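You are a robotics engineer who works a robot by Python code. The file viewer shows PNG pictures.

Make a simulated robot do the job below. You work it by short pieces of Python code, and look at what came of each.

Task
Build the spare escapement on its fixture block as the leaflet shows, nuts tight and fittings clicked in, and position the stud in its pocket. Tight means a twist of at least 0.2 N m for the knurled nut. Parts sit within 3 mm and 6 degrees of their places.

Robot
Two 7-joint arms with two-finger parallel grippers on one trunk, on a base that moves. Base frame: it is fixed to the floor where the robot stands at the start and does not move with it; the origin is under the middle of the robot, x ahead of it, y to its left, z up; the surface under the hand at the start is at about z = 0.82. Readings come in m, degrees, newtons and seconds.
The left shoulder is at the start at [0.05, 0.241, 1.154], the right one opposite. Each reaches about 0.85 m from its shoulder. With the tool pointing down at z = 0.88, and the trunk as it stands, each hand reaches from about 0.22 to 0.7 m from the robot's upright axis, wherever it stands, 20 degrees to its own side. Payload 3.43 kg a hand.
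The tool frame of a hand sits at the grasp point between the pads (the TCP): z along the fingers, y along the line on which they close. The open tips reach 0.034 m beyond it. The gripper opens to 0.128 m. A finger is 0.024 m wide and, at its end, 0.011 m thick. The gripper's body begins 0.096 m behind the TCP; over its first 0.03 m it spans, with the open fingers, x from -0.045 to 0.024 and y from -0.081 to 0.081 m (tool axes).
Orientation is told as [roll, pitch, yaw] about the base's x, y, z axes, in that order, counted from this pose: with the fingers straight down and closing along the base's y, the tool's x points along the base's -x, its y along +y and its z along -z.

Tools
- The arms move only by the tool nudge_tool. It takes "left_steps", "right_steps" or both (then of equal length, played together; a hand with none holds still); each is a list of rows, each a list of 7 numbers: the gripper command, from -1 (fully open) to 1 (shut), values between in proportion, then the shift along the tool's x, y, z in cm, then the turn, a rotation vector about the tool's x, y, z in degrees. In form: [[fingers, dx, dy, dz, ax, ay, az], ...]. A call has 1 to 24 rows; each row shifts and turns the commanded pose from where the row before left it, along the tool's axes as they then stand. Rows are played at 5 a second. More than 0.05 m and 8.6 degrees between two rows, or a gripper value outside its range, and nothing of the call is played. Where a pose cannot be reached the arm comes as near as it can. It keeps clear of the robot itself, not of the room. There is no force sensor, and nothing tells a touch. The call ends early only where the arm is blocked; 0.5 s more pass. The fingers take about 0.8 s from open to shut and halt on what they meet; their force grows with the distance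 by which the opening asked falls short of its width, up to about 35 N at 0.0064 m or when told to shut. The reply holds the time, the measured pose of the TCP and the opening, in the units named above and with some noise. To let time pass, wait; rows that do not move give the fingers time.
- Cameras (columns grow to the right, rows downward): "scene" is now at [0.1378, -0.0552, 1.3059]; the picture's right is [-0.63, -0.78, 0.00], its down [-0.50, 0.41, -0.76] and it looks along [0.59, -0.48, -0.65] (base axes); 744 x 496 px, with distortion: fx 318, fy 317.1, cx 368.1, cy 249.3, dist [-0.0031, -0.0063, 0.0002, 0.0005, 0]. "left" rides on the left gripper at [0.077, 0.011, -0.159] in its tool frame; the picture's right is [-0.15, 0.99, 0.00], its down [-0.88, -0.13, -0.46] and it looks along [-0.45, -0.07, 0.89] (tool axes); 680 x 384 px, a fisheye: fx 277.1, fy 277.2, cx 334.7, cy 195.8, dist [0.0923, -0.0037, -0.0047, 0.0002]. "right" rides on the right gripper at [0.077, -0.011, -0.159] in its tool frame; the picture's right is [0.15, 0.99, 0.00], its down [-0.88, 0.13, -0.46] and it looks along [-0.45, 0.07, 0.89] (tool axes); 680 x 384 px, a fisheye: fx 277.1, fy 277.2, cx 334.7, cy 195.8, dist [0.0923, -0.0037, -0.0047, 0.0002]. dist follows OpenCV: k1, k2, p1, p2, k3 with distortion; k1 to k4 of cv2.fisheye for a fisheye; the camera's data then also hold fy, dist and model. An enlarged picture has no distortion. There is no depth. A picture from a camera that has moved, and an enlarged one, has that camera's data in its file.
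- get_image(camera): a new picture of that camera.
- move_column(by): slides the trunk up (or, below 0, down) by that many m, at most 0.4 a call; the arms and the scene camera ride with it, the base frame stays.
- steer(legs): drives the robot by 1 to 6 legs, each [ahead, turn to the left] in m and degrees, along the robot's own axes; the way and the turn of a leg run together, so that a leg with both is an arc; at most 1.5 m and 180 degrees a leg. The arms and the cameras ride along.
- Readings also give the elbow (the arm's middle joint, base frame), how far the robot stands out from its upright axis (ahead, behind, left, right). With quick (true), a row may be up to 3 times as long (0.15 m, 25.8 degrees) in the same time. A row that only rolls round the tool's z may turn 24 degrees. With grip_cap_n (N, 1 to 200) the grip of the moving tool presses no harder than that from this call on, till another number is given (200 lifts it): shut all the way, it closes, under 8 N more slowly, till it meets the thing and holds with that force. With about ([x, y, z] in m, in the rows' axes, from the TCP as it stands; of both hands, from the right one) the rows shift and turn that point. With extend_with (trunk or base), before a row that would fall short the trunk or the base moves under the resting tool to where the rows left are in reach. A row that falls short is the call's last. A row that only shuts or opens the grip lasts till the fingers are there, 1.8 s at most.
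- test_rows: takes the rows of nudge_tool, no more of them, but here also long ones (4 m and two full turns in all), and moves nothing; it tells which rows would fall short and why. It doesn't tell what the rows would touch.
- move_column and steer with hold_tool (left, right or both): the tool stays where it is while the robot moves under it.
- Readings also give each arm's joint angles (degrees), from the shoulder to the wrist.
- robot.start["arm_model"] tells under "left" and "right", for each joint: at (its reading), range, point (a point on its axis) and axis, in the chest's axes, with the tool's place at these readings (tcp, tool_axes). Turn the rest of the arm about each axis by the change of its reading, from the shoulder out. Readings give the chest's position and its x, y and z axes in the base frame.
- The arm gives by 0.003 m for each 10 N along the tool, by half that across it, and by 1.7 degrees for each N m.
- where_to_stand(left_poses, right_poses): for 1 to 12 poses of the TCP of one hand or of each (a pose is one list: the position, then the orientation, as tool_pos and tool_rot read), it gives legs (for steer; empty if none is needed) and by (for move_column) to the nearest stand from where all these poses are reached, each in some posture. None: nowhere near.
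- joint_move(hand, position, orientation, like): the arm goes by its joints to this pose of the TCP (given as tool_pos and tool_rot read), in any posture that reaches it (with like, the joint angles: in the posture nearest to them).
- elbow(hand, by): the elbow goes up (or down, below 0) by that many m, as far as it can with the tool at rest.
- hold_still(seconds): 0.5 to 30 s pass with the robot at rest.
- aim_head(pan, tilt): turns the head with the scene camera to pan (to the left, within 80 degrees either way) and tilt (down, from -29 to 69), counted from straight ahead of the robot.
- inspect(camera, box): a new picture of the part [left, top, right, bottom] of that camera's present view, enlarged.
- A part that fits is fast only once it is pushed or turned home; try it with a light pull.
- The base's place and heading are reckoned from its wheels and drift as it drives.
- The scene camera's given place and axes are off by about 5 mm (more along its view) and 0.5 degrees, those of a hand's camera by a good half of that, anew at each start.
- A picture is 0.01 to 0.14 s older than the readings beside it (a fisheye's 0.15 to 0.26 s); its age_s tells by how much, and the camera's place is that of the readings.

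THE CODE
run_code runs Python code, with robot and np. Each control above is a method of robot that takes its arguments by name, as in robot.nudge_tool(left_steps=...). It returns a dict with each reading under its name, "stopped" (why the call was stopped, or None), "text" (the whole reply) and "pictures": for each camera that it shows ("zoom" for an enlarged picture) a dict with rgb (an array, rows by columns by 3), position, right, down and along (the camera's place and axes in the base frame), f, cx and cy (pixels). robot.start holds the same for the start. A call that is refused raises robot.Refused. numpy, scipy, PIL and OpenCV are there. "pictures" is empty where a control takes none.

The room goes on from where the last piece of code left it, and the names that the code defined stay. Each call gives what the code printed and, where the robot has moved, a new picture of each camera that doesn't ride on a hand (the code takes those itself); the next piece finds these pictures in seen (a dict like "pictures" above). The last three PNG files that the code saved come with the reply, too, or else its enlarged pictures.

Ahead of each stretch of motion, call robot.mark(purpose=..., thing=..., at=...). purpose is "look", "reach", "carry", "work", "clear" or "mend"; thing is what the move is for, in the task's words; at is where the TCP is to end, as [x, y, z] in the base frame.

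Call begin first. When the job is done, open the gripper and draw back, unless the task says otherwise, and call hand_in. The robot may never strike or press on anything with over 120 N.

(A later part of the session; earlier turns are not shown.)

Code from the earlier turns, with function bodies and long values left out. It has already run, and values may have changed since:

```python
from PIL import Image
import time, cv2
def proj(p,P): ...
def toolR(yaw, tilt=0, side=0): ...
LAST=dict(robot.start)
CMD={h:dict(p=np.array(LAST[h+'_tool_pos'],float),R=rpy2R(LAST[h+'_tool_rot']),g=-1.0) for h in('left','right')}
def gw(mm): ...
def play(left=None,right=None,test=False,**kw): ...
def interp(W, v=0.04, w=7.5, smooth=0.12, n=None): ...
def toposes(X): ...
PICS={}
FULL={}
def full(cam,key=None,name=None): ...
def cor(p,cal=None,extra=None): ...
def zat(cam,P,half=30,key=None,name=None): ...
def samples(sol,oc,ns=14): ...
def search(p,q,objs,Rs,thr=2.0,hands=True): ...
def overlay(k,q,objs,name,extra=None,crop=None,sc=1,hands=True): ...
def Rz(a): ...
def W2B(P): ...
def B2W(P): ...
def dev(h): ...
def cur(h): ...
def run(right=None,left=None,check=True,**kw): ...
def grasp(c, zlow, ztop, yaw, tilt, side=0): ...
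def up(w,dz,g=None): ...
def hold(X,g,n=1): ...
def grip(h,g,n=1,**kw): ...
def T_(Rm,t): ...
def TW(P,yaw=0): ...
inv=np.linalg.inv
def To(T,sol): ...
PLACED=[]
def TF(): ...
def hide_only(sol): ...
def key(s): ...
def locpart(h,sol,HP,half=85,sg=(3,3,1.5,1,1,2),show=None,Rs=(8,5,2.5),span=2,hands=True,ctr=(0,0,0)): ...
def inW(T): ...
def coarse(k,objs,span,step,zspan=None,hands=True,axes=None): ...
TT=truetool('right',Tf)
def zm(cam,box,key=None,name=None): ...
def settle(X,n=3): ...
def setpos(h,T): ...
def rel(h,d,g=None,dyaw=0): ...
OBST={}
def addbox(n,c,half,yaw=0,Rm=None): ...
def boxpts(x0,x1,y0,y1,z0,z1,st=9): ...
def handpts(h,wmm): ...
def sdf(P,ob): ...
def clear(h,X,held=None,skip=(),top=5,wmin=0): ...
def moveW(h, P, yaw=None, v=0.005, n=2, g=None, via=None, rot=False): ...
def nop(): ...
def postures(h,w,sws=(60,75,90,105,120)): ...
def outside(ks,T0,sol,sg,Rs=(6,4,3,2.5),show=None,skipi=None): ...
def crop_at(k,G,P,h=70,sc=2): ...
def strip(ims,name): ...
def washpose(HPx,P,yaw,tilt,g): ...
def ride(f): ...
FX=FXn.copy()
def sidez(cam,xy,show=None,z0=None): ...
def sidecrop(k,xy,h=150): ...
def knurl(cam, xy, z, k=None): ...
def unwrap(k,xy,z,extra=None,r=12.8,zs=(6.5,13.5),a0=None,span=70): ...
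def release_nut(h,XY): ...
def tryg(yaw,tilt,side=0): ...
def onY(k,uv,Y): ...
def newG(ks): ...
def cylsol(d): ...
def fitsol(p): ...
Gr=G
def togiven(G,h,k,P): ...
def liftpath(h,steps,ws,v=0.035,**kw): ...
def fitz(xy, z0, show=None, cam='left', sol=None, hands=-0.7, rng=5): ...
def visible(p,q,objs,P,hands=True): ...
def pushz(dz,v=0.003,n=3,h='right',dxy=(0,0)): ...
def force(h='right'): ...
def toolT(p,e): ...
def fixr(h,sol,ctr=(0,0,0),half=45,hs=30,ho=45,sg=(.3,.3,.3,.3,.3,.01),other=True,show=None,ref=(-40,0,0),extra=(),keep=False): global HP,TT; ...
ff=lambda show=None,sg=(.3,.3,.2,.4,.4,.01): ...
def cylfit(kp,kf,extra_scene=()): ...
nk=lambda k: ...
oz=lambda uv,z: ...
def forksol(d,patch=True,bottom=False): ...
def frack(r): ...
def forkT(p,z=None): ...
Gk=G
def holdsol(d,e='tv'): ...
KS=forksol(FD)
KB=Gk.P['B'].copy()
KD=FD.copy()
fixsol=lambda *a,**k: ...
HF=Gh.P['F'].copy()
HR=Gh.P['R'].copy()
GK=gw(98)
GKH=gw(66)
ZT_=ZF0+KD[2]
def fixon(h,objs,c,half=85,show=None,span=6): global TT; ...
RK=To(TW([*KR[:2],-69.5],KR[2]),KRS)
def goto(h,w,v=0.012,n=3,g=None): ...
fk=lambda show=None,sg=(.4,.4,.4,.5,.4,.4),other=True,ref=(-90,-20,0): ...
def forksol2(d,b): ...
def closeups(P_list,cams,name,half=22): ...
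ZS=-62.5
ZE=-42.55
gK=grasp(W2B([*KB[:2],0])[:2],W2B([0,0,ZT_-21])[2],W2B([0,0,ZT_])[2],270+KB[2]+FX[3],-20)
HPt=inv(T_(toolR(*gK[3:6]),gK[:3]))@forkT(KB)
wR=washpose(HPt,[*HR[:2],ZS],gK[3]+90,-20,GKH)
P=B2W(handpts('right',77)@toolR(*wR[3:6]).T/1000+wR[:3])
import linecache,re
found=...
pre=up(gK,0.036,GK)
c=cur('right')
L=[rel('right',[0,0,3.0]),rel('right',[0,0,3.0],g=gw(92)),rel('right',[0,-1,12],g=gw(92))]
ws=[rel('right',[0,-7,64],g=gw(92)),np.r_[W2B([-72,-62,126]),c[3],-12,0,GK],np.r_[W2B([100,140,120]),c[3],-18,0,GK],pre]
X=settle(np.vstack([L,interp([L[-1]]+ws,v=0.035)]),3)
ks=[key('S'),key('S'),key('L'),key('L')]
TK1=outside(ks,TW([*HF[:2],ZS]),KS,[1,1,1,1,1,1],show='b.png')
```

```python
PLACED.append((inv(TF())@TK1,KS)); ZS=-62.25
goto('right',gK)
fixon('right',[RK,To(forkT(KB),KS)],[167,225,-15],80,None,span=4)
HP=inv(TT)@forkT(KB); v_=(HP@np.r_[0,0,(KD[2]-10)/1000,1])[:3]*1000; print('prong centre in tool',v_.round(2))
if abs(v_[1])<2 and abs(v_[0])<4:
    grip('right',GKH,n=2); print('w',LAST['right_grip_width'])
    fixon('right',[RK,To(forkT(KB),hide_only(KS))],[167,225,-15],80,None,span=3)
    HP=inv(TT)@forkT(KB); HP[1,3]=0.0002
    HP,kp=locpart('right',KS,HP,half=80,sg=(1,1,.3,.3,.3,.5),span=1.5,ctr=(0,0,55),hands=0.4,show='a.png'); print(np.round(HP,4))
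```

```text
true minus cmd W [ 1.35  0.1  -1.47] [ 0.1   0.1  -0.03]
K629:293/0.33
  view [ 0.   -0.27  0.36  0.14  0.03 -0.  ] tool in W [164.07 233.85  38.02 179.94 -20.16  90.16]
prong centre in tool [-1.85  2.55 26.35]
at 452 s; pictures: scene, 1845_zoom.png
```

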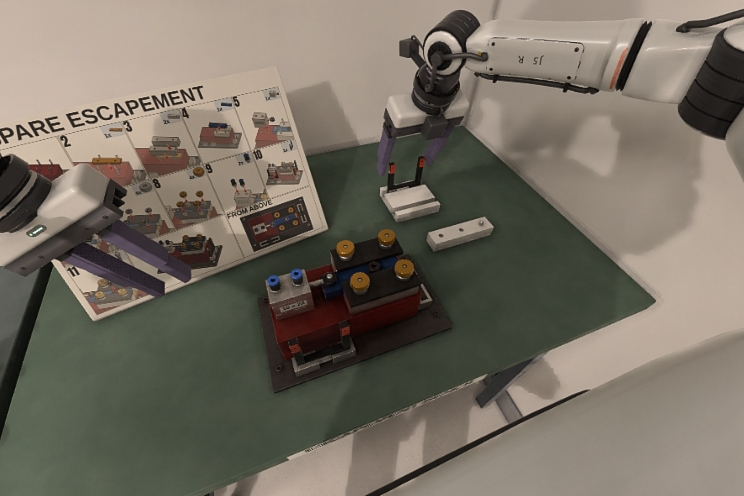

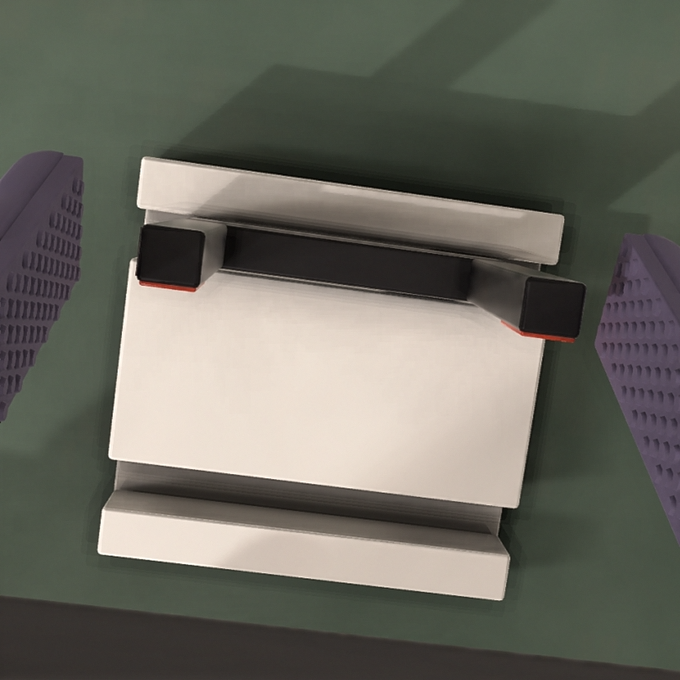

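```python
setpos('right',TT); w=np.r_[gK[:3],cur('right')[3:6],gw(86)]; w[:3]+=Rz(FX[3])@np.array([-0.2,0,0])/1000
run(right=np.vstack([w,hold(w,GKH,2)]),check=False); print('w',LAST['right_grip_width'])
fixon('right',[RK,To(forkT(KB),hide_only(KS))],[167,225,-15],80,None,span=3)
HP=inv(TT)@forkT(KB); print(HP[1,3]*1000); HP[1,3]=0.0002
HP,kp=locpart('right',KS,HP,half=80,sg=(1,1,.3,.3,.3,.5),span=1.5,ctr=(0,0,55),hands=0.4,show='a.png'); print(np.round(HP,4))
```

```text
true minus cmd W [-2.58 -0.08  0.32] [ 0.16 -0.05 -0.05]
w 0.0773
K630:142/0.09
  view [-0.03 -1.38  0.45  0.   -0.    0.01] tool in W [166.85 233.88  38.23 179.98 -19.97  90.2 ]
-0.2484799177785435
  P631: 132/150 edges, median |e| 0.34 px, inl 0.88
  part moved in hand by [ 0.11 -0.73  0.21 -0.38 -0.14  0.14]
[[ 0.0029  0.939   0.344  -0.0292]
 [ 1.     -0.0023 -0.0021  0.0003]
 [-0.0012  0.344  -0.939   0.1006]
 [ 0.      0.      0.      1.    ]]
at 453 s; pictures: scene, a.png
```

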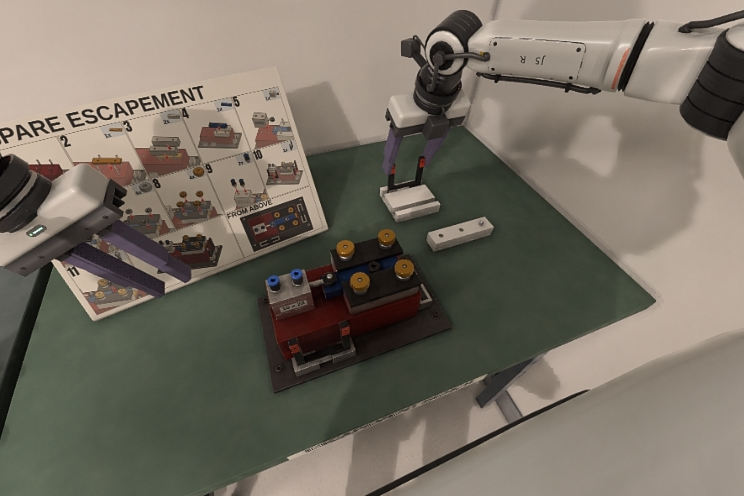

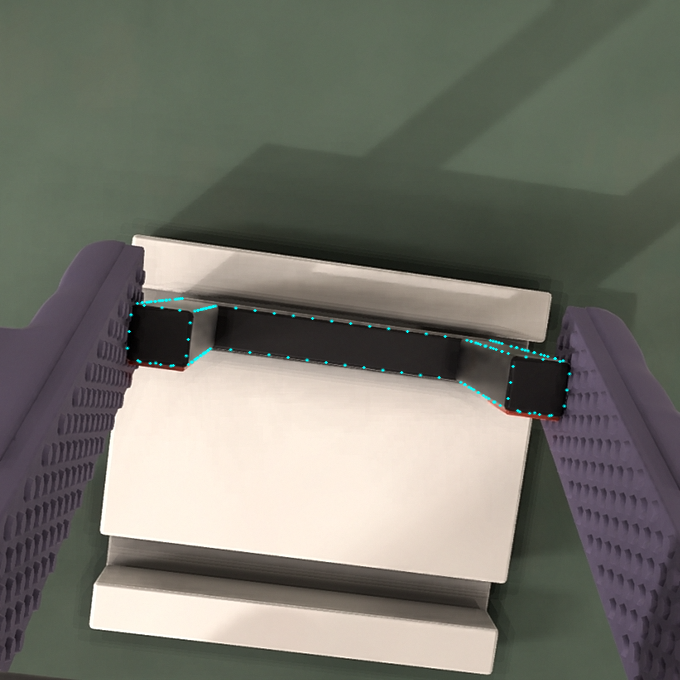

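```python
del OBST['forkB']; setpos('right',TT); c=cur('right'); s0=inW(TT@HP); print(s0); yw=c[3]+(HR[2]-s0[5]); tl=c[4]
XY=(HR[0],HR[1]); xy=np.array(XY)
ws=[rel('right',[0,0,42]),washpose(HP,[135,130,-8],c[3]+48,tl,GKH),washpose(HP,[100,35,-10],yw-8,tl,GKH),washpose(HP,[82,3,-20],yw,tl,GKH),washpose(HP,[xy[0]+1.5,xy[1],-31],yw,tl,GKH)]
X=settle(liftpath('right',[6,22],ws),3)
clear('right',X[2:],held=(HP,boxpts(-39,39,-5.5,5,1,90)),skip=['table'],top=8,wmin=77)
ok=play(right=toposes(X),test=True)
if ok:
    robot.mark(purpose='carry',thing='fork sensor',at=washpose(HP,[*XY,ZS],yw,tl,GKH)[:3].tolist())
    run(right=X); dev('right')
    fkf=lambda show=None,sg=(.4,.4,.4,.5,.4,.4),other=True: fixr('right',KS,ctr=(0,0,30),half=80,hs=42,ho=45,sg=sg,show=show,ref=(30,0,0),other=other)
    s=fkf('a.png')
```

```text
true minus cmd W [ 0.41 -0.05  0.54] [-0.03 -0.02  0.01]
[167.18 240.79 -66.29  -0.16  -0.14   0.33]
  clearance: forkrack -8@0, holdR 12@15, plate1 14@15, plate2 14@15, block 14@15, nBR 15@15, nFR 16@15, wBR 19@15  rows 18
test: every row is in reach
right dev W mm [-0.39 -2.15  1.11] deg [ 0.28 -0.09 -0.04] | reading-cam [-0.84  1.3   0.76] w 77.3 q [103, 68, -99, 117, -72, 75, -41] elbow W [ 379. -211.  293.] chest 1.154 t 456.8
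  in-hand [ 0.06  0.05  0.08  0.04  0.02 -0.1 ] view sd [0.14 0.12 0.1 ] | part in W [ 76.21  -2.43 -28.87  -0.11  -0.35  89.95]
at 457 s; pictures: scene, a.png
```

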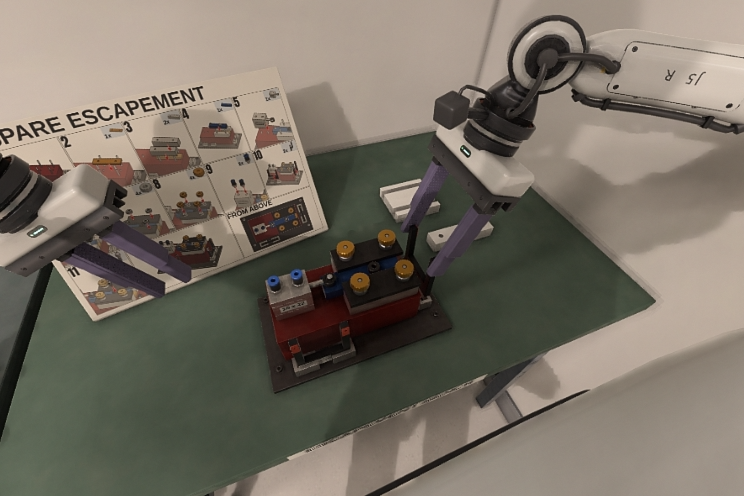

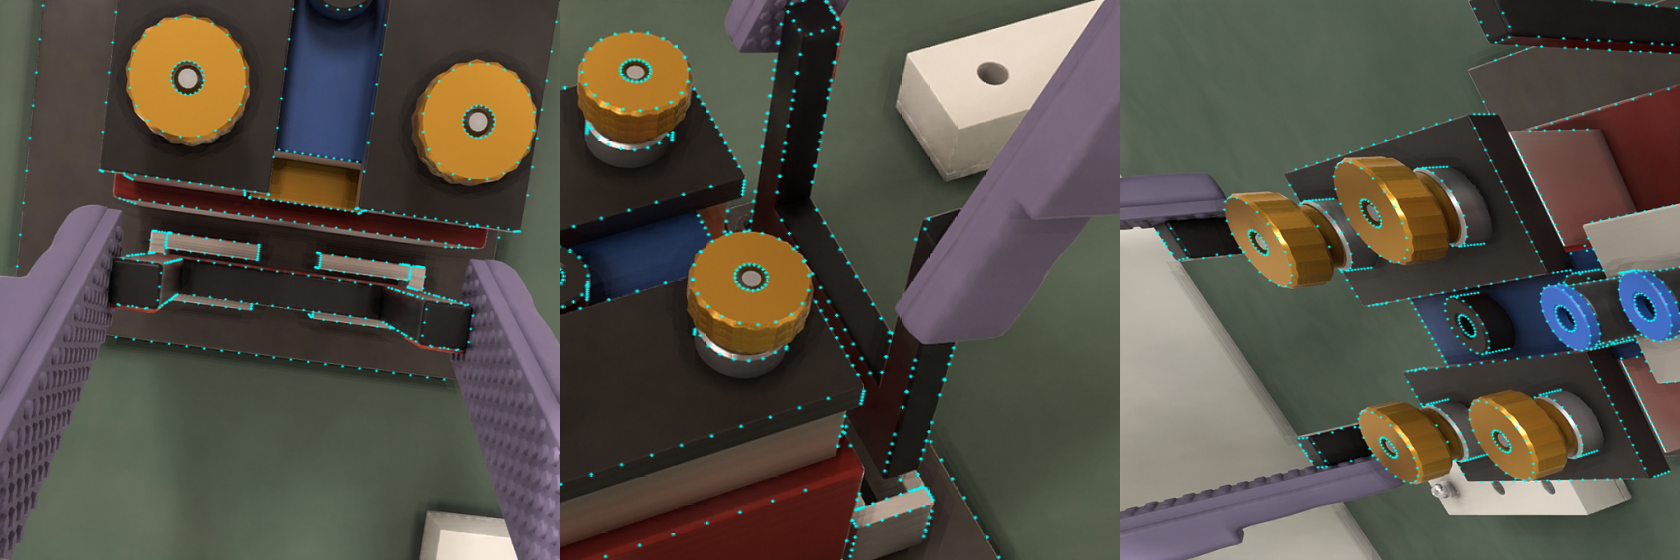

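```python
moveW('right',[*xy,ZE+1.6],None,v=0.005,n=3); s=fkf()
closeups([[XY[0],XY[1]-35,-40],[XY[0],XY[1],-40]],['scene','right'],'a.png')
```

```text
true minus cmd W [-0.72 -3.04  2.05] [ 0.25 -0.03 -0.11]
  in-hand [-0.03  0.04  0.11  0.   -0.09  0.01] view sd [0.13 0.11 0.09] | part in W [ 75.97   0.44 -41.73  -0.14  -0.41  89.96]
at 458 s; pictures: scene, a.png
```

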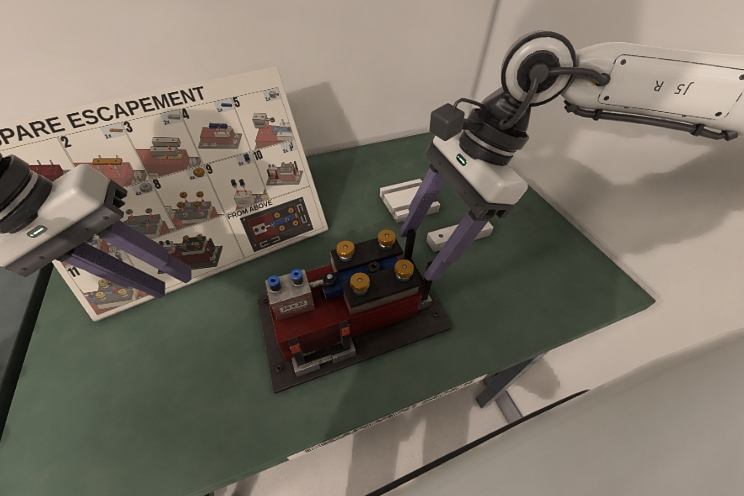

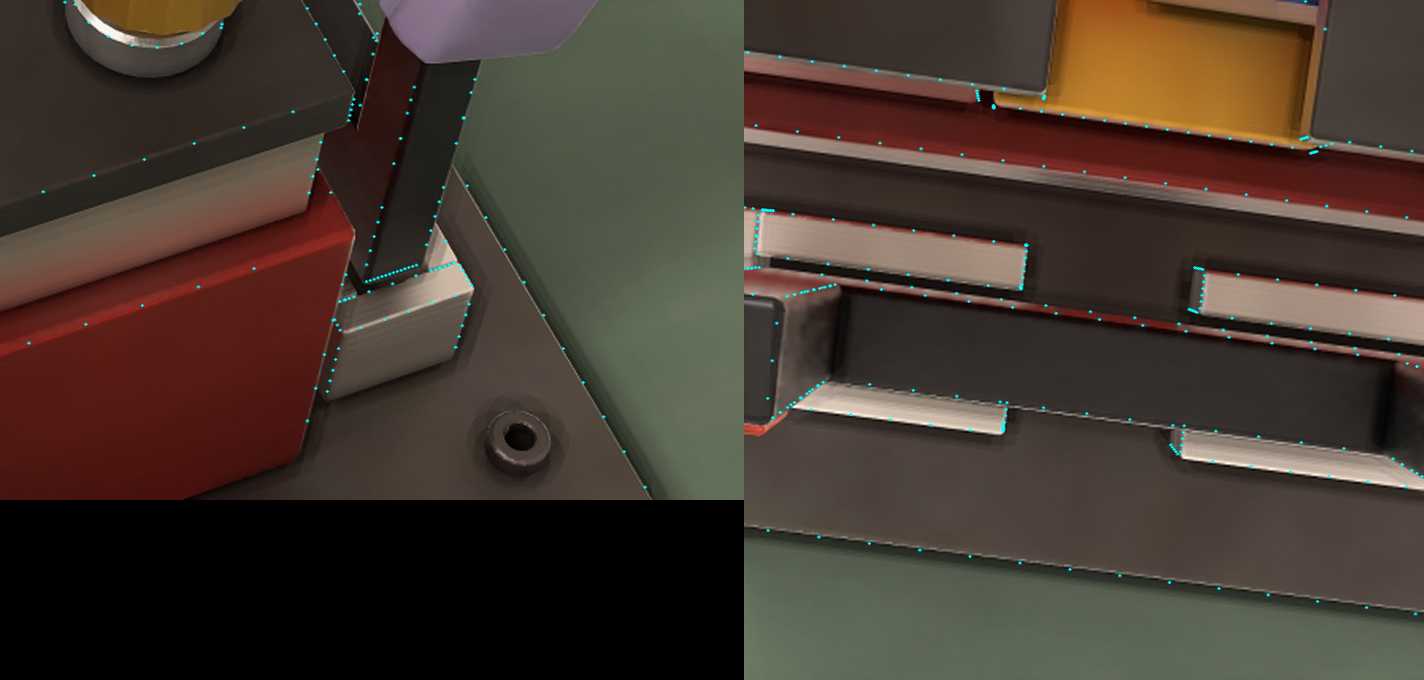

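```python
setpos('right',TT); d=xy-s[:2]
run(right=settle(np.array([rel('right',[*d,0.1]),rel('right',[*d,-1.0]),rel('right',[*d,-3.0])]),3),check=False); s=fkf(); force(); nop()
```

```text
true minus cmd W [ 0.52  0.43 -0.89] [ 0.23 -0.05 -0.12]
  in-hand [ 0.08 -0.01  0.05  0.    0.   -0.02] view sd [0.12 0.11 0.09] | part in W [ 75.87   0.15 -45.42  -0.05  -0.31  89.95]
  true-cmd [ 0.58  0.17 -0.75] push -2.5 N w 77.3
at 460 s; pictures: scene, n.png
```

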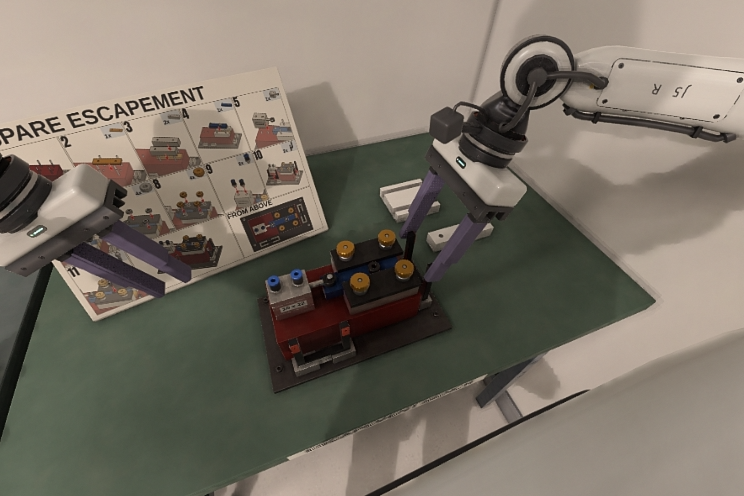

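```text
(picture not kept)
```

```python
moveW('right',[xy[0]-0.1,xy[1],ZS-2.8],None,v=0.006,n=3,via=[[xy[0]-0.1,xy[1],ZS+3]]); s=fkf(); force()
zm('left',[440,180,540,262],'Ll3','a.png'); zat('scene',W2B([263,81.5,-42]),21,'Sstud'); zm('scene',[62,262,152,322],'Lf11','c.png')
im=PICS['Sstud']['rgb'][170:330,272:472]; Image.fromarray(cv2.resize(im,None,fx=4,fy=4,interpolation=cv2.INTER_CUBIC)).save('b.png')
```

```text
true minus cmd W [ 0.58  0.17 -0.75] [ 0.13  0.03 -0.1 ]
  in-hand [-0.09 -0.01 -0.36  0.    0.08  0.02] view sd [0.11 0.1  0.08] | part in W [ 74.82   0.76 -61.99  -0.11  -0.06  89.99]
  true-cmd [-0.63  1.08  3.43] push 11.4 N w 77.3
at 461 s; pictures: scene, a.png, c.png, b.png
```

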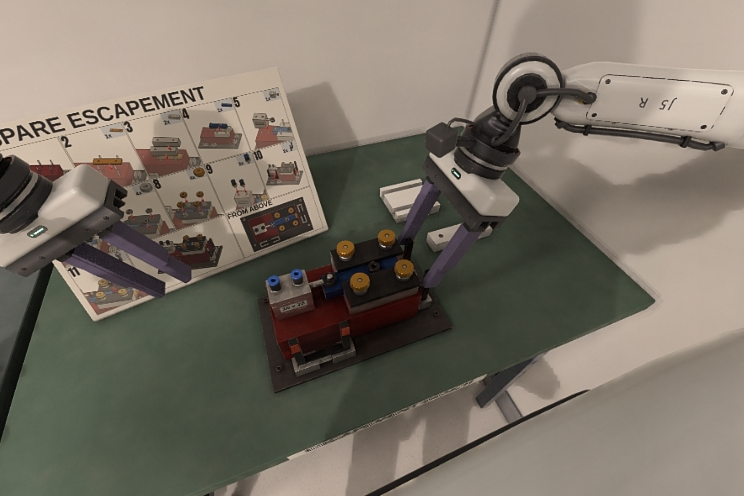

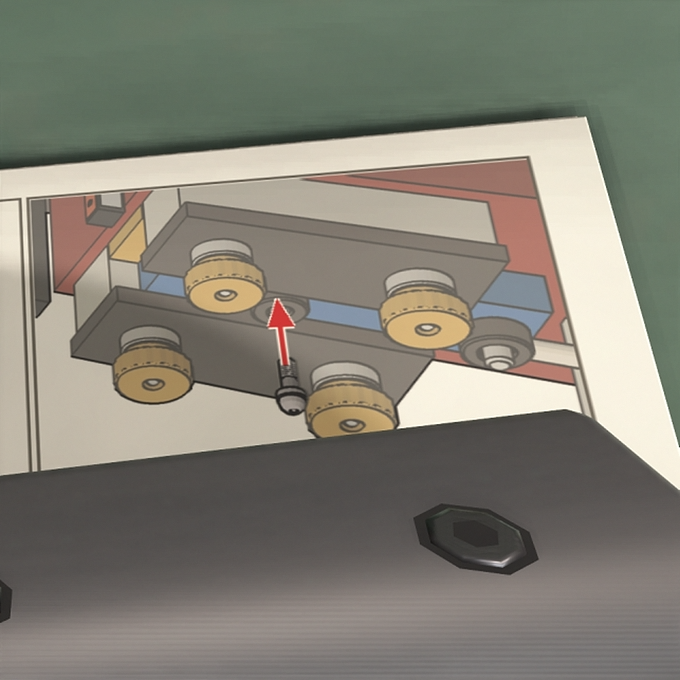

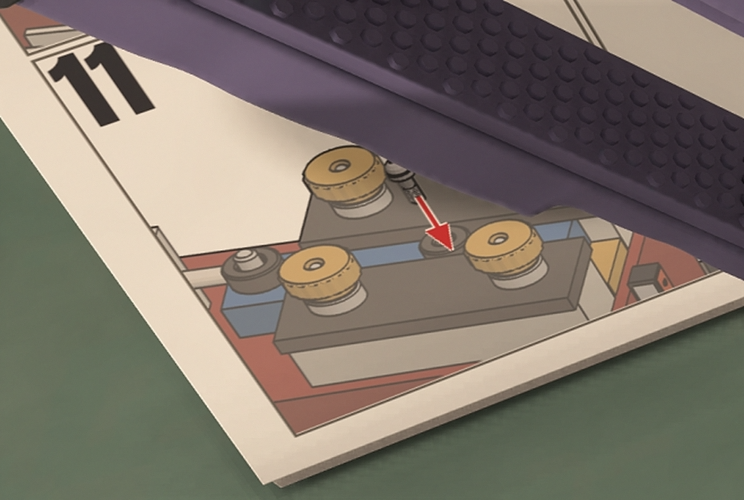

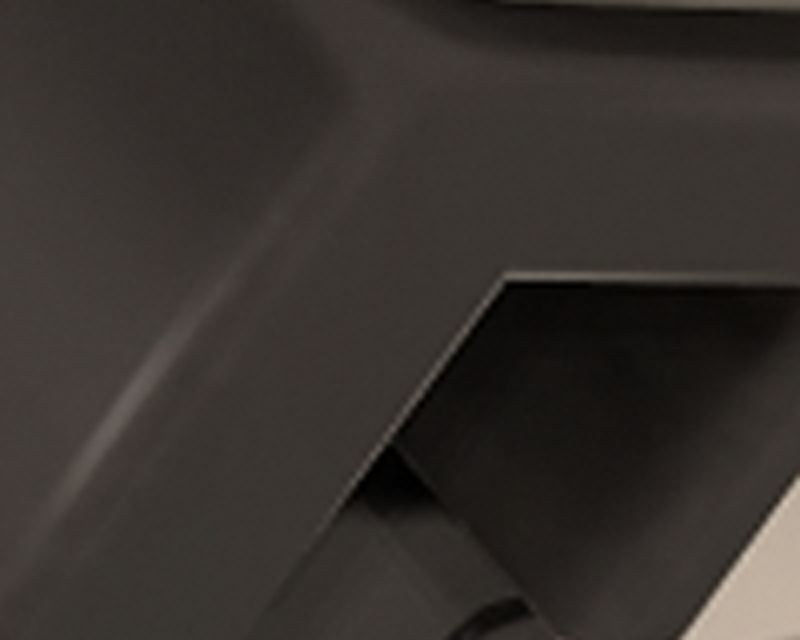

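```python
def cropP(k,P,h,sc):
    u=proj(cor(k),W2B(P)).astype(int); return cv2.resize(PICS[k]['rgb'][max(0,u[1]-h):u[1]+h,max(0,u[0]-h):u[0]+h],None,fx=sc,fy=sc,interpolation=cv2.INTER_CUBIC)
strip([cropP('Sr2',[263.4,81.5,-43],50,6),cropP('Rr2',[261,79.5,-43],100,3),cropP('Rr2b',[261,82,-43],100,3)],'a.png')
im=PICS['Ll3']['rgb'][340:430,245:335][::-1,::-1]; Image.fromarray(cv2.resize(im,None,fx=7,fy=7,interpolation=cv2.INTER_CUBIC)).save('b.png')
zat('left',W2B([263,81.5,-42]),32,'Lstud'); Image.fromarray(cropP('Lstud',[263,81.5,-43],60,6)).save('c.png')
```

```text
at 461 s; pictures: a.png, b.png, c.png
```

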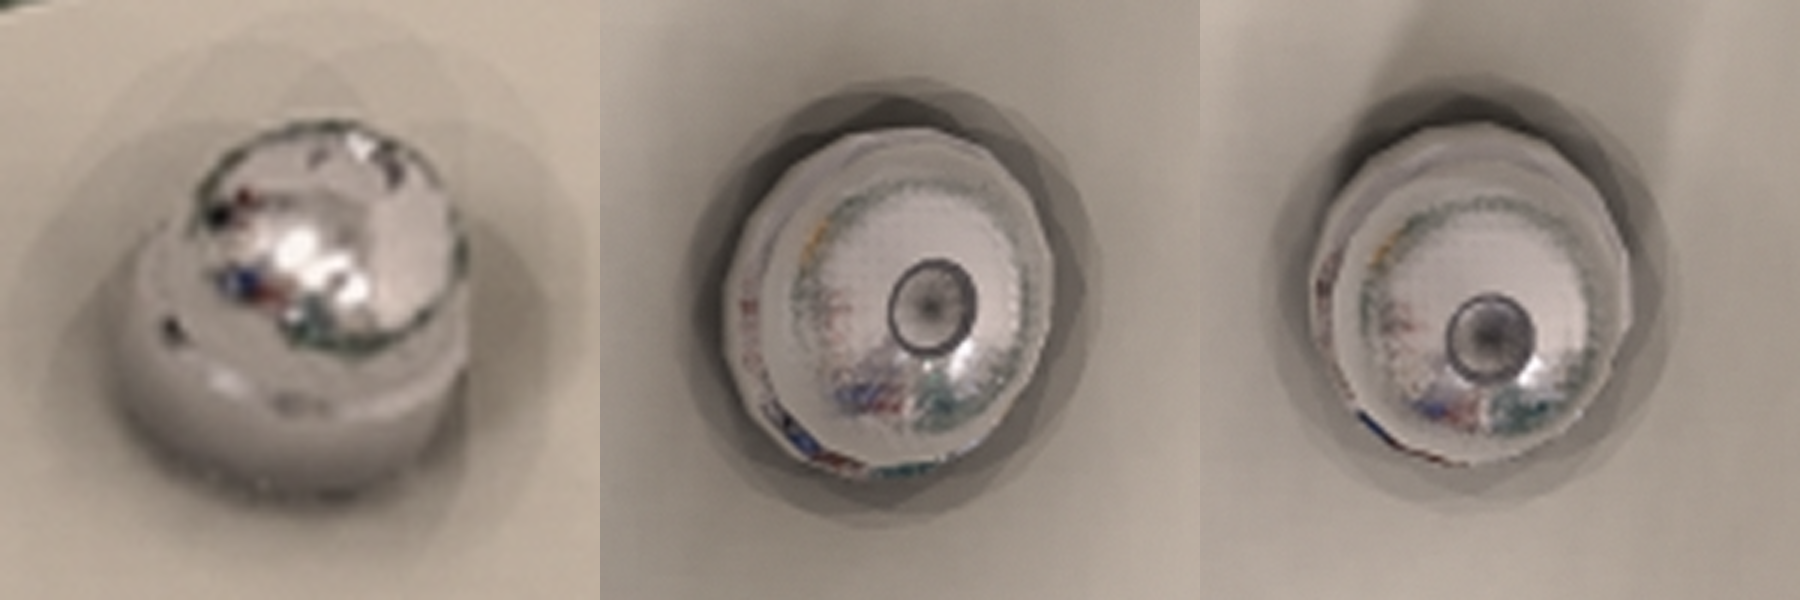

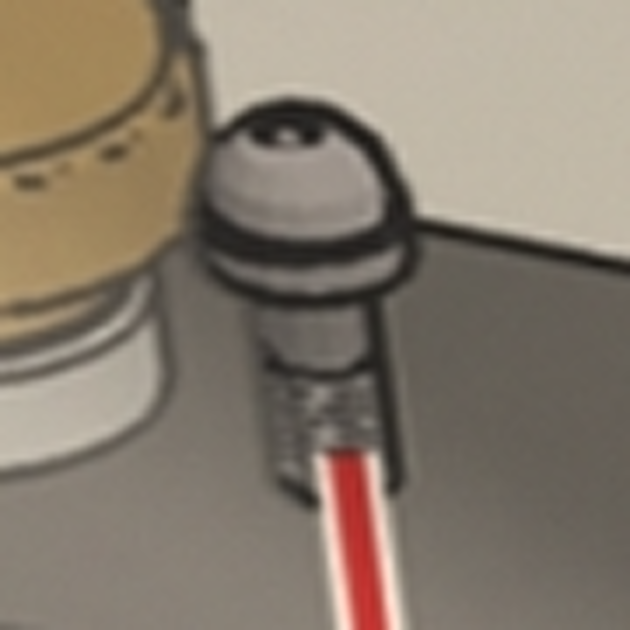

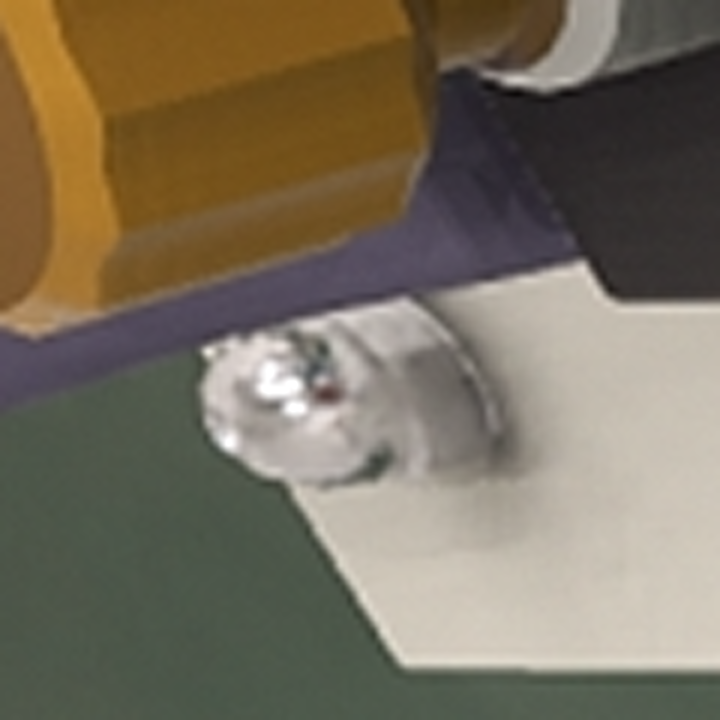

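```python
print(B2W(FULL['scene']['position']),B2W(FULL['left']['position']))
samples0=samples
def samples(sol,oc,ns=14):
    P,T=samples0([s for s in sol if s[0]!='sph'],oc,ns); P=[P];T=[T]
    for s in sol:
        if s[0]=='sph':
            c=np.array([0,0,s[1]]); v=oc-c; v/=np.linalg.norm(v); e1=np.array([0,0,1.])-v*v[2]; e1/=np.linalg.norm(e1); e2=np.cross(v,e1); th=np.linspace(-1.6,1.6,13)[:,None]
            P.append(c+s[2]*(np.cos(th)*e1+np.sin(th)*e2)); T.append(-np.sin(th)*e1+np.cos(th)*e2)
    return np.vstack(P),np.vstack(T)
def studsol(d):
    rf,hf,rs,zs,rd,zd=d
    return [('cyl',0,0,0,hf,rf,'tbv'),('cyl',0,0,hf,zs+rs*.55,rs*.85,''),('sph',zs,rs),('circ',0,0,zd,rd)]
ks=['Sr2','Srack','Rr2','Rrack','Rr2b','Rrackb']; G=newG(ks)
G.P['vright394.2'][:]=Gr.P['vright394.2']; G.P['vright414.1'][:]=Gk.P['vright414.1']
RSOL=[('box',-65,65,-16,16,-22.5,0,'t')]
G.add('rk',Gr.P['rk'],[1,1,.5,.5]); G.add('s',[262.7,81.25],1); G.add('d',[5.2,3,4.1,5.1,1.3,9],[.5,.5,.5,.7,.3,.7])
G.see(ks,lambda P:To(TW(P['rk'][:3],P['rk'][3]),RSOL)); G.solve(Rs=(8,5,3))
G.see(['Sr2','Rr2','Rr2b'],lambda P:To(TW([*P['s'],P['rk'][2]]),studsol(P['d']))); G.solve(Rs=(5,4,3,2.5)); G.show('rk','s','d'); Gs=G
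strip([cv2.resize(crop_at(k,G,W2B([*G.P['s'],-42]),h=h_,sc=3),(540,540)) for k,h_ in(('Sr2',50),('Rr2',90),('Rr2b',90))],'a.png')
```

```text
[-109.3638 -260.3033  404.3899] [-354.0498   -6.1595  207.9899]
Sr2:33/0.28 Srack:54/0.18 Rr2:23/0.11 Rrack:53/0.19 Rr2b:23/0.09 Rrackb:38/0.10
Sr2:97/0.48 Srack:54/0.13 Rr2:78/0.34 Rrack:53/0.20 Rr2b:73/0.33 Rrackb:38/0.10
rk [217.3, 80.97, -45.83, 0.17] sd [0.37, 0.39, 0.36, 0.07]
s [262.67, 81.2] sd [0.37, 0.39]
d [5.02, 2.64, 4.02, 4.96, 1.33, 8.73] sd [0.02, 0.19, 0.06, 0.2, 0.04, 0.13]
at 461 s; pictures: a.png
```

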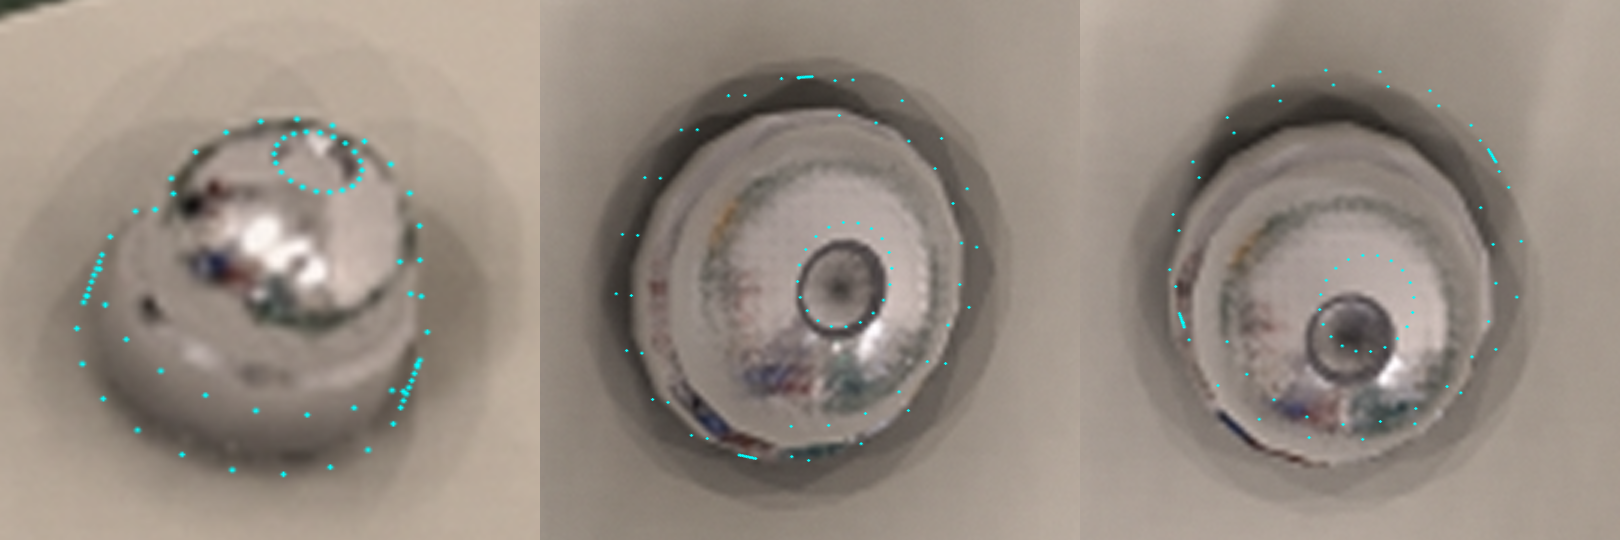

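```python
for k in('Rr2','Rr2b','Sr2'):
    q=G.fn(G.x(),k)[0]; print(k,np.linalg.norm(W2B([262.7,81.2,-44])-q['position'])*1000/q['f'])
d0=np.array([4.55,3,3.7,5.0,1.15,8.6]); G2=newG(ks)
for n in G2.P: G2.P[n]=G.P[n].copy(); G2.mu[n]=G.P[n].copy(); G2.sg[n]=np.full(6,1e-3)
G2.add('d',d0,[.3,.5,.3,.7,.2,.7])
for k in('Sr2','Rr2','Rr2b'):
    q=G.fn(G.x(),k)[0]; best=[]
    for dx in np.arange(-2,2.01,.2):
        for dy in np.arange(-2,2.01,.2):
            idx,px,nn,w,nv=search(PICS[k],q,[To(TW([262.67+dx,81.2+dy,-45.83]),studsol(d0))],1.0); best.append((np.sum(w**2),dx,dy))
    b=max(best); print(k,np.round(b,2)); G2.add('s'+k,[262.67+b[1],81.2+b[2]],.3); G2.see([k],lambda P,k=k:To(TW([*P['s'+k],-45.83]),studsol(P['d'])))
G2.solve(Rs=(3,2.5,2)); G2.show('d','sSr2','sRr2','sRr2b')
strip([cv2.resize(crop_at(k,G2,W2B([*G.P['s'],-42]),h=h_,sc=3),(540,540)) for k,h_ in(('Sr2',50),('Rr2',90),('Rr2b',90))],'a.png')
```

```text
Rr2 0.10012843424280238
Rr2b 0.09164483118953445
Sr2 0.1802510225001768
Sr2 [33.56 -0.4  -0.2 ]
Rr2 [40.36 -0.2  -0.2 ]
Rr2b [36.41 -1.2  -0.2 ]
Sr2:65/0.42 Rr2:68/0.39 Rr2b:64/0.43
d [4.49, 3.33, 3.68, 5.03, 1.23, 8.99] sd [0.02, 0.2, 0.06, 0.25, 0.03, 0.17]
sSr2 [262.32, 80.98] sd [0.12, 0.12]
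sRr2 [262.41, 81.06] sd [0.03, 0.04]
sRr2b [261.65, 81.09] sd [0.03, 0.04]
at 461 s; pictures: a.png
```

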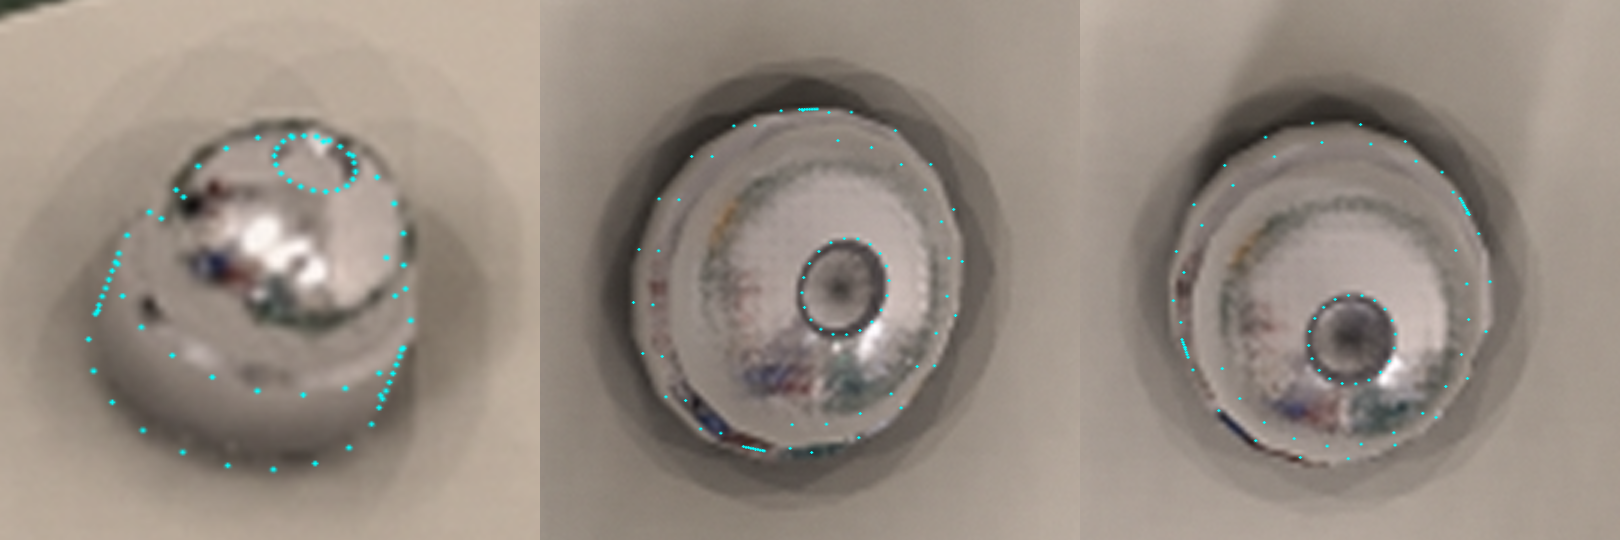

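```python
SD=np.array([4.49,3.2,3.9,5.1,1.23,9.0]); SS=studsol(SD); RKP=Gs.P['rk'].copy(); SP=np.array([262.35,81.05,RKP[2]]); RO=To(TW(RKP[:3],RKP[3]),RSOL)
addbox('forkRP',[*HR[:2],-18],[5,38.8,45]); addbox('studR',[*SP[:2],-41],[4.5,4.5,4.6])
GS=gw(22); c=cur('right'); print(c[3:6])
L=[rel('right',[0,0,3.0]),rel('right',[0,0,3.0],g=gw(92)),rel('right',[4,0,12],g=gw(92))]
pre=np.r_[W2B(SP+[0,0,15+34]),250,0,0,GS]
ws=[rel('right',[22,0,42],g=gw(92)),np.r_[W2B([215,62,45]),250,-5,0,gw(40)],np.r_[W2B(SP+[-6,-3,30+34]),250,0,0,GS],pre]
X=settle(np.vstack([L,interp([L[-1]]+ws,v=0.03)]),3)
clear('right',X[2:],top=6,wmin=22)
robot.mark(purpose='clear',thing='fork sensor',at=ws[0][:3].tolist())
run(right=X[:2],check=False); print('w',LAST['right_grip_width'])
robot.mark(purpose='reach',thing='stud',at=W2B(SP+[0,0,34.5]).tolist())
run(right=X[2:]); dev('right')
full('scene'); full('left'); ks=[key('S'),key('S'),key('L'),key('L')]; zat('scene',W2B([*HR[:2],-5]),42,ks[0]); zat('scene',W2B([-40,0,0]),75,ks[1]); zat('left',W2B([*HR[:2],15]),45,ks[2]); zat('left',W2B([-40,0,0]),85,ks[3])
TK2=outside(ks,TW([*HR[:2],ZS],90),KS,[1,1,1,1,1,1],show='b.png')
zat('right',W2B(SP+[-30,0,0]),90,'t1','a.png')
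```

```text
[249.7131 -20.       0.    ]
  clearance: forkRP -4@0, rail1 7@0, rail2 7@0, studR 9@11, plate1 11@1, plate2 12@1  rows 14
w 0.0923
right dev W mm [-0.32  1.98 -1.06] deg [ 0.17 -0.07 -0.15] | reading-cam [-0.59  2.14  0.08] w 22.0 q [97, 65, -105, 90, -87, 81, -64] elbow W [ 376. -192.  281.] chest 1.157 t 464.9
  in W [ 74.69   0.77 -62.4    0.16   0.12  90.  ] sd [0.63 0.48 0.65 0.23 0.25 0.12]
at 465 s; pictures: scene, b.png, a.png
```

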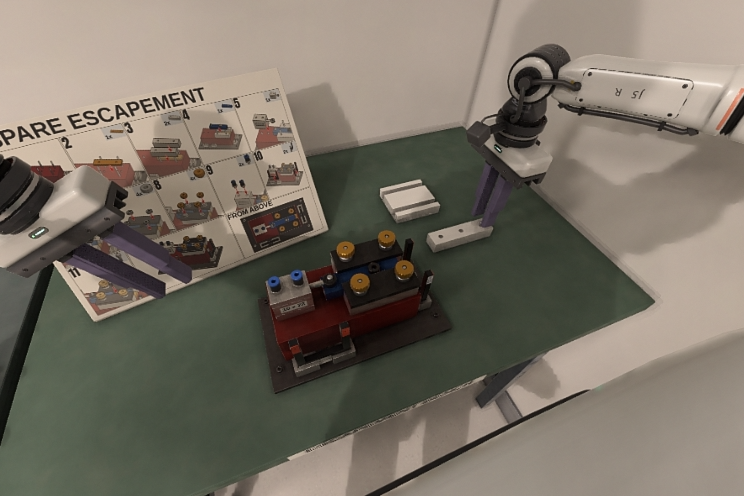

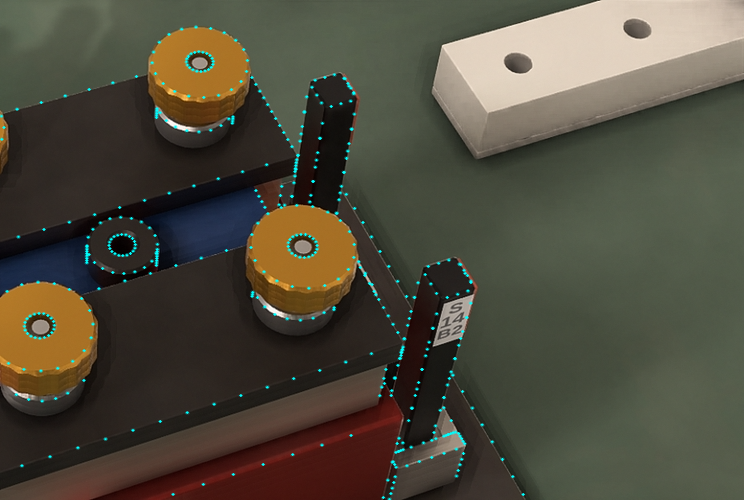

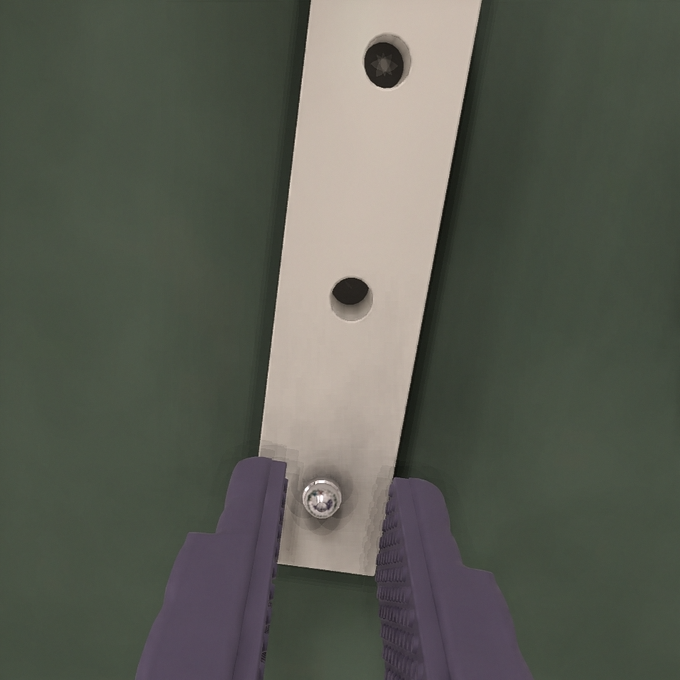

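```python
PLACED.append((inv(TF())@TK2,KS))
def fixstud(show=None,withstud=True):
    global TT
    h='right'; ph=full(h); k1,k2=key('K'),key('K'); zat(h,W2B([215,81,-46]),110,k1); zat(h,W2B(SP+[-8,0,0]),45,k2); G=newG([k1]); vn='v%s%.1f'%(h,ph['t']); G.sg[vn][:3]=4
    G.add('r',[4.5,0,0],[.3,.2,.1]); G.add('s',SP[:2],.4)
    rs=lambda P:To(TW(RKP[:3],RKP[3]),[('box',-65-P['r'][1],65+P['r'][1],-16-P['r'][1],16+P['r'][1],-22.5,0,'t',30),('circ',-45,0,0,P['r'][0]),('circ',0,0,0,P['r'][0])])
    G.P[vn][:3]=-coarse(k1,[rs(G.P)],5,0.5,3)@ph['F'][0]*1000
    G.see([k1,k2],rs); G.solve(Rs=(8,6,4,3),quiet=True)
    if withstud: G.see([k2],lambda P:To(TW([*P['s'],RKP[2]]),SS))
    G.solve(Rs=(4,3,2.5)); TT=toolT(ph,G.P[vn]); print('  view',G.P[vn].round(2),'sd',G.sd[vn][:3].round(2),'rack',G.P['r'].round(2),'stud',G.P['s'].round(2),'tool in W',inW(TT),'tip gap %.2f'%(inW(TT)[2]-34-RKP[2]))
    if show: strip([overlay(k,*G.fn(G.x(),k),None) for k in(k1,k2)],show)
    return np.r_[G.P['s'],RKP[2]]
SP2=fixstud('a.png')
```

```text
K662:143/0.24 K663:122/0.47
  view [ 0.49 -0.12  0.78 -0.   -0.01  0.01] sd [0.29 0.31 0.19] rack [4.64 0.   0.  ] stud [262.44  81.09] tool in W [ 262.21   83.51    1.36  179.83    0.07 -179.85] tip gap 13.19
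at 465 s; pictures: a.png
```

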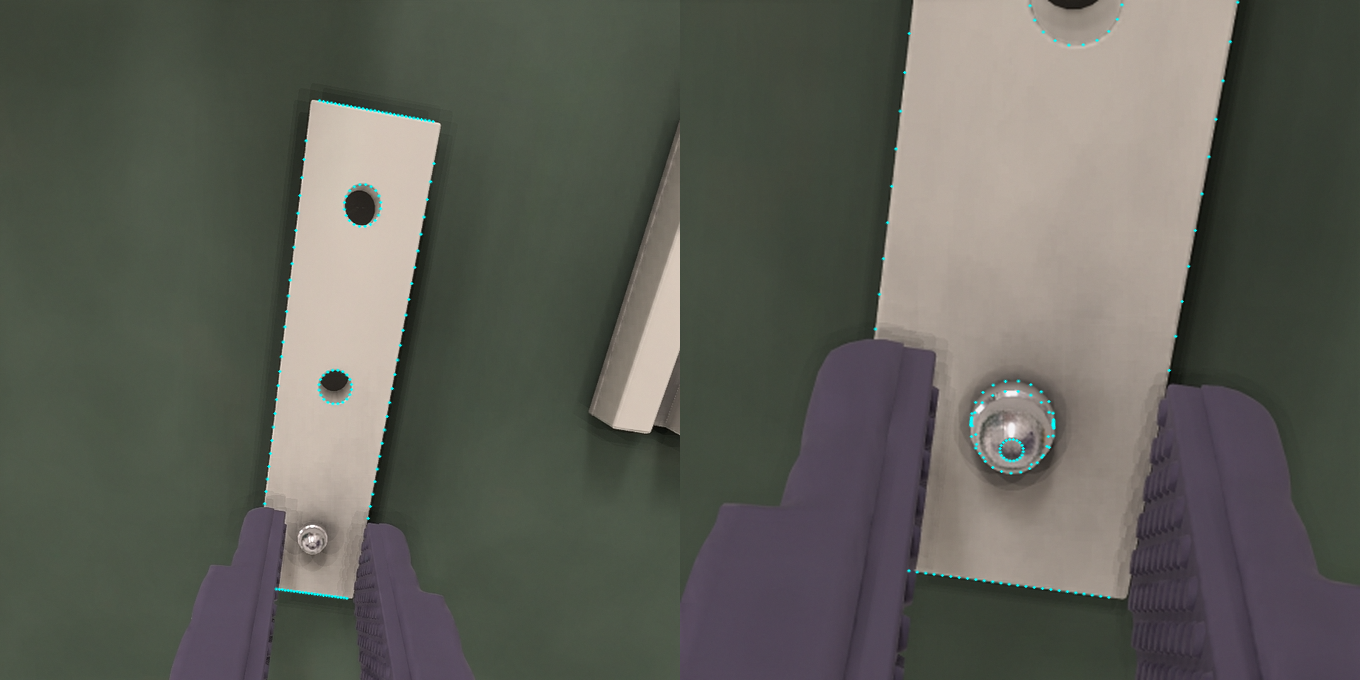

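```python
goto('right',W2B(SP2+[0,-0.25,34+0.6]),v=0.005,n=3,g=gw(17))
SP3=fixstud('a.png'); print('stud in tool',((inv(TT)@np.r_[W2B(SP3),1])[:3]*1000).round(2))
zat('left',W2B(SP3+[0,0,4]),32,'Lstud'); Image.fromarray(cropP('Lstud',SP3+[0,0,4],80,4)).save('b.png')
```

```text
true minus cmd W [-0.14  2.46 -1.81] [ 0.17 -0.07 -0.17]
K664:134/0.07 K665:104/0.37
  view [ 0.93  0.83  0.87 -0.01 -0.01  0.01] sd [0.28 0.3  0.17] rack [ 4.61 -0.    0.  ] stud [262.45  81.07] tool in W [ 261.62   80.13  -10.96  179.89    0.01 -179.8 ] tip gap 0.87
stud in tool [-0.83  0.87 34.86]
at 466 s; pictures: scene, a.png, b.png
```

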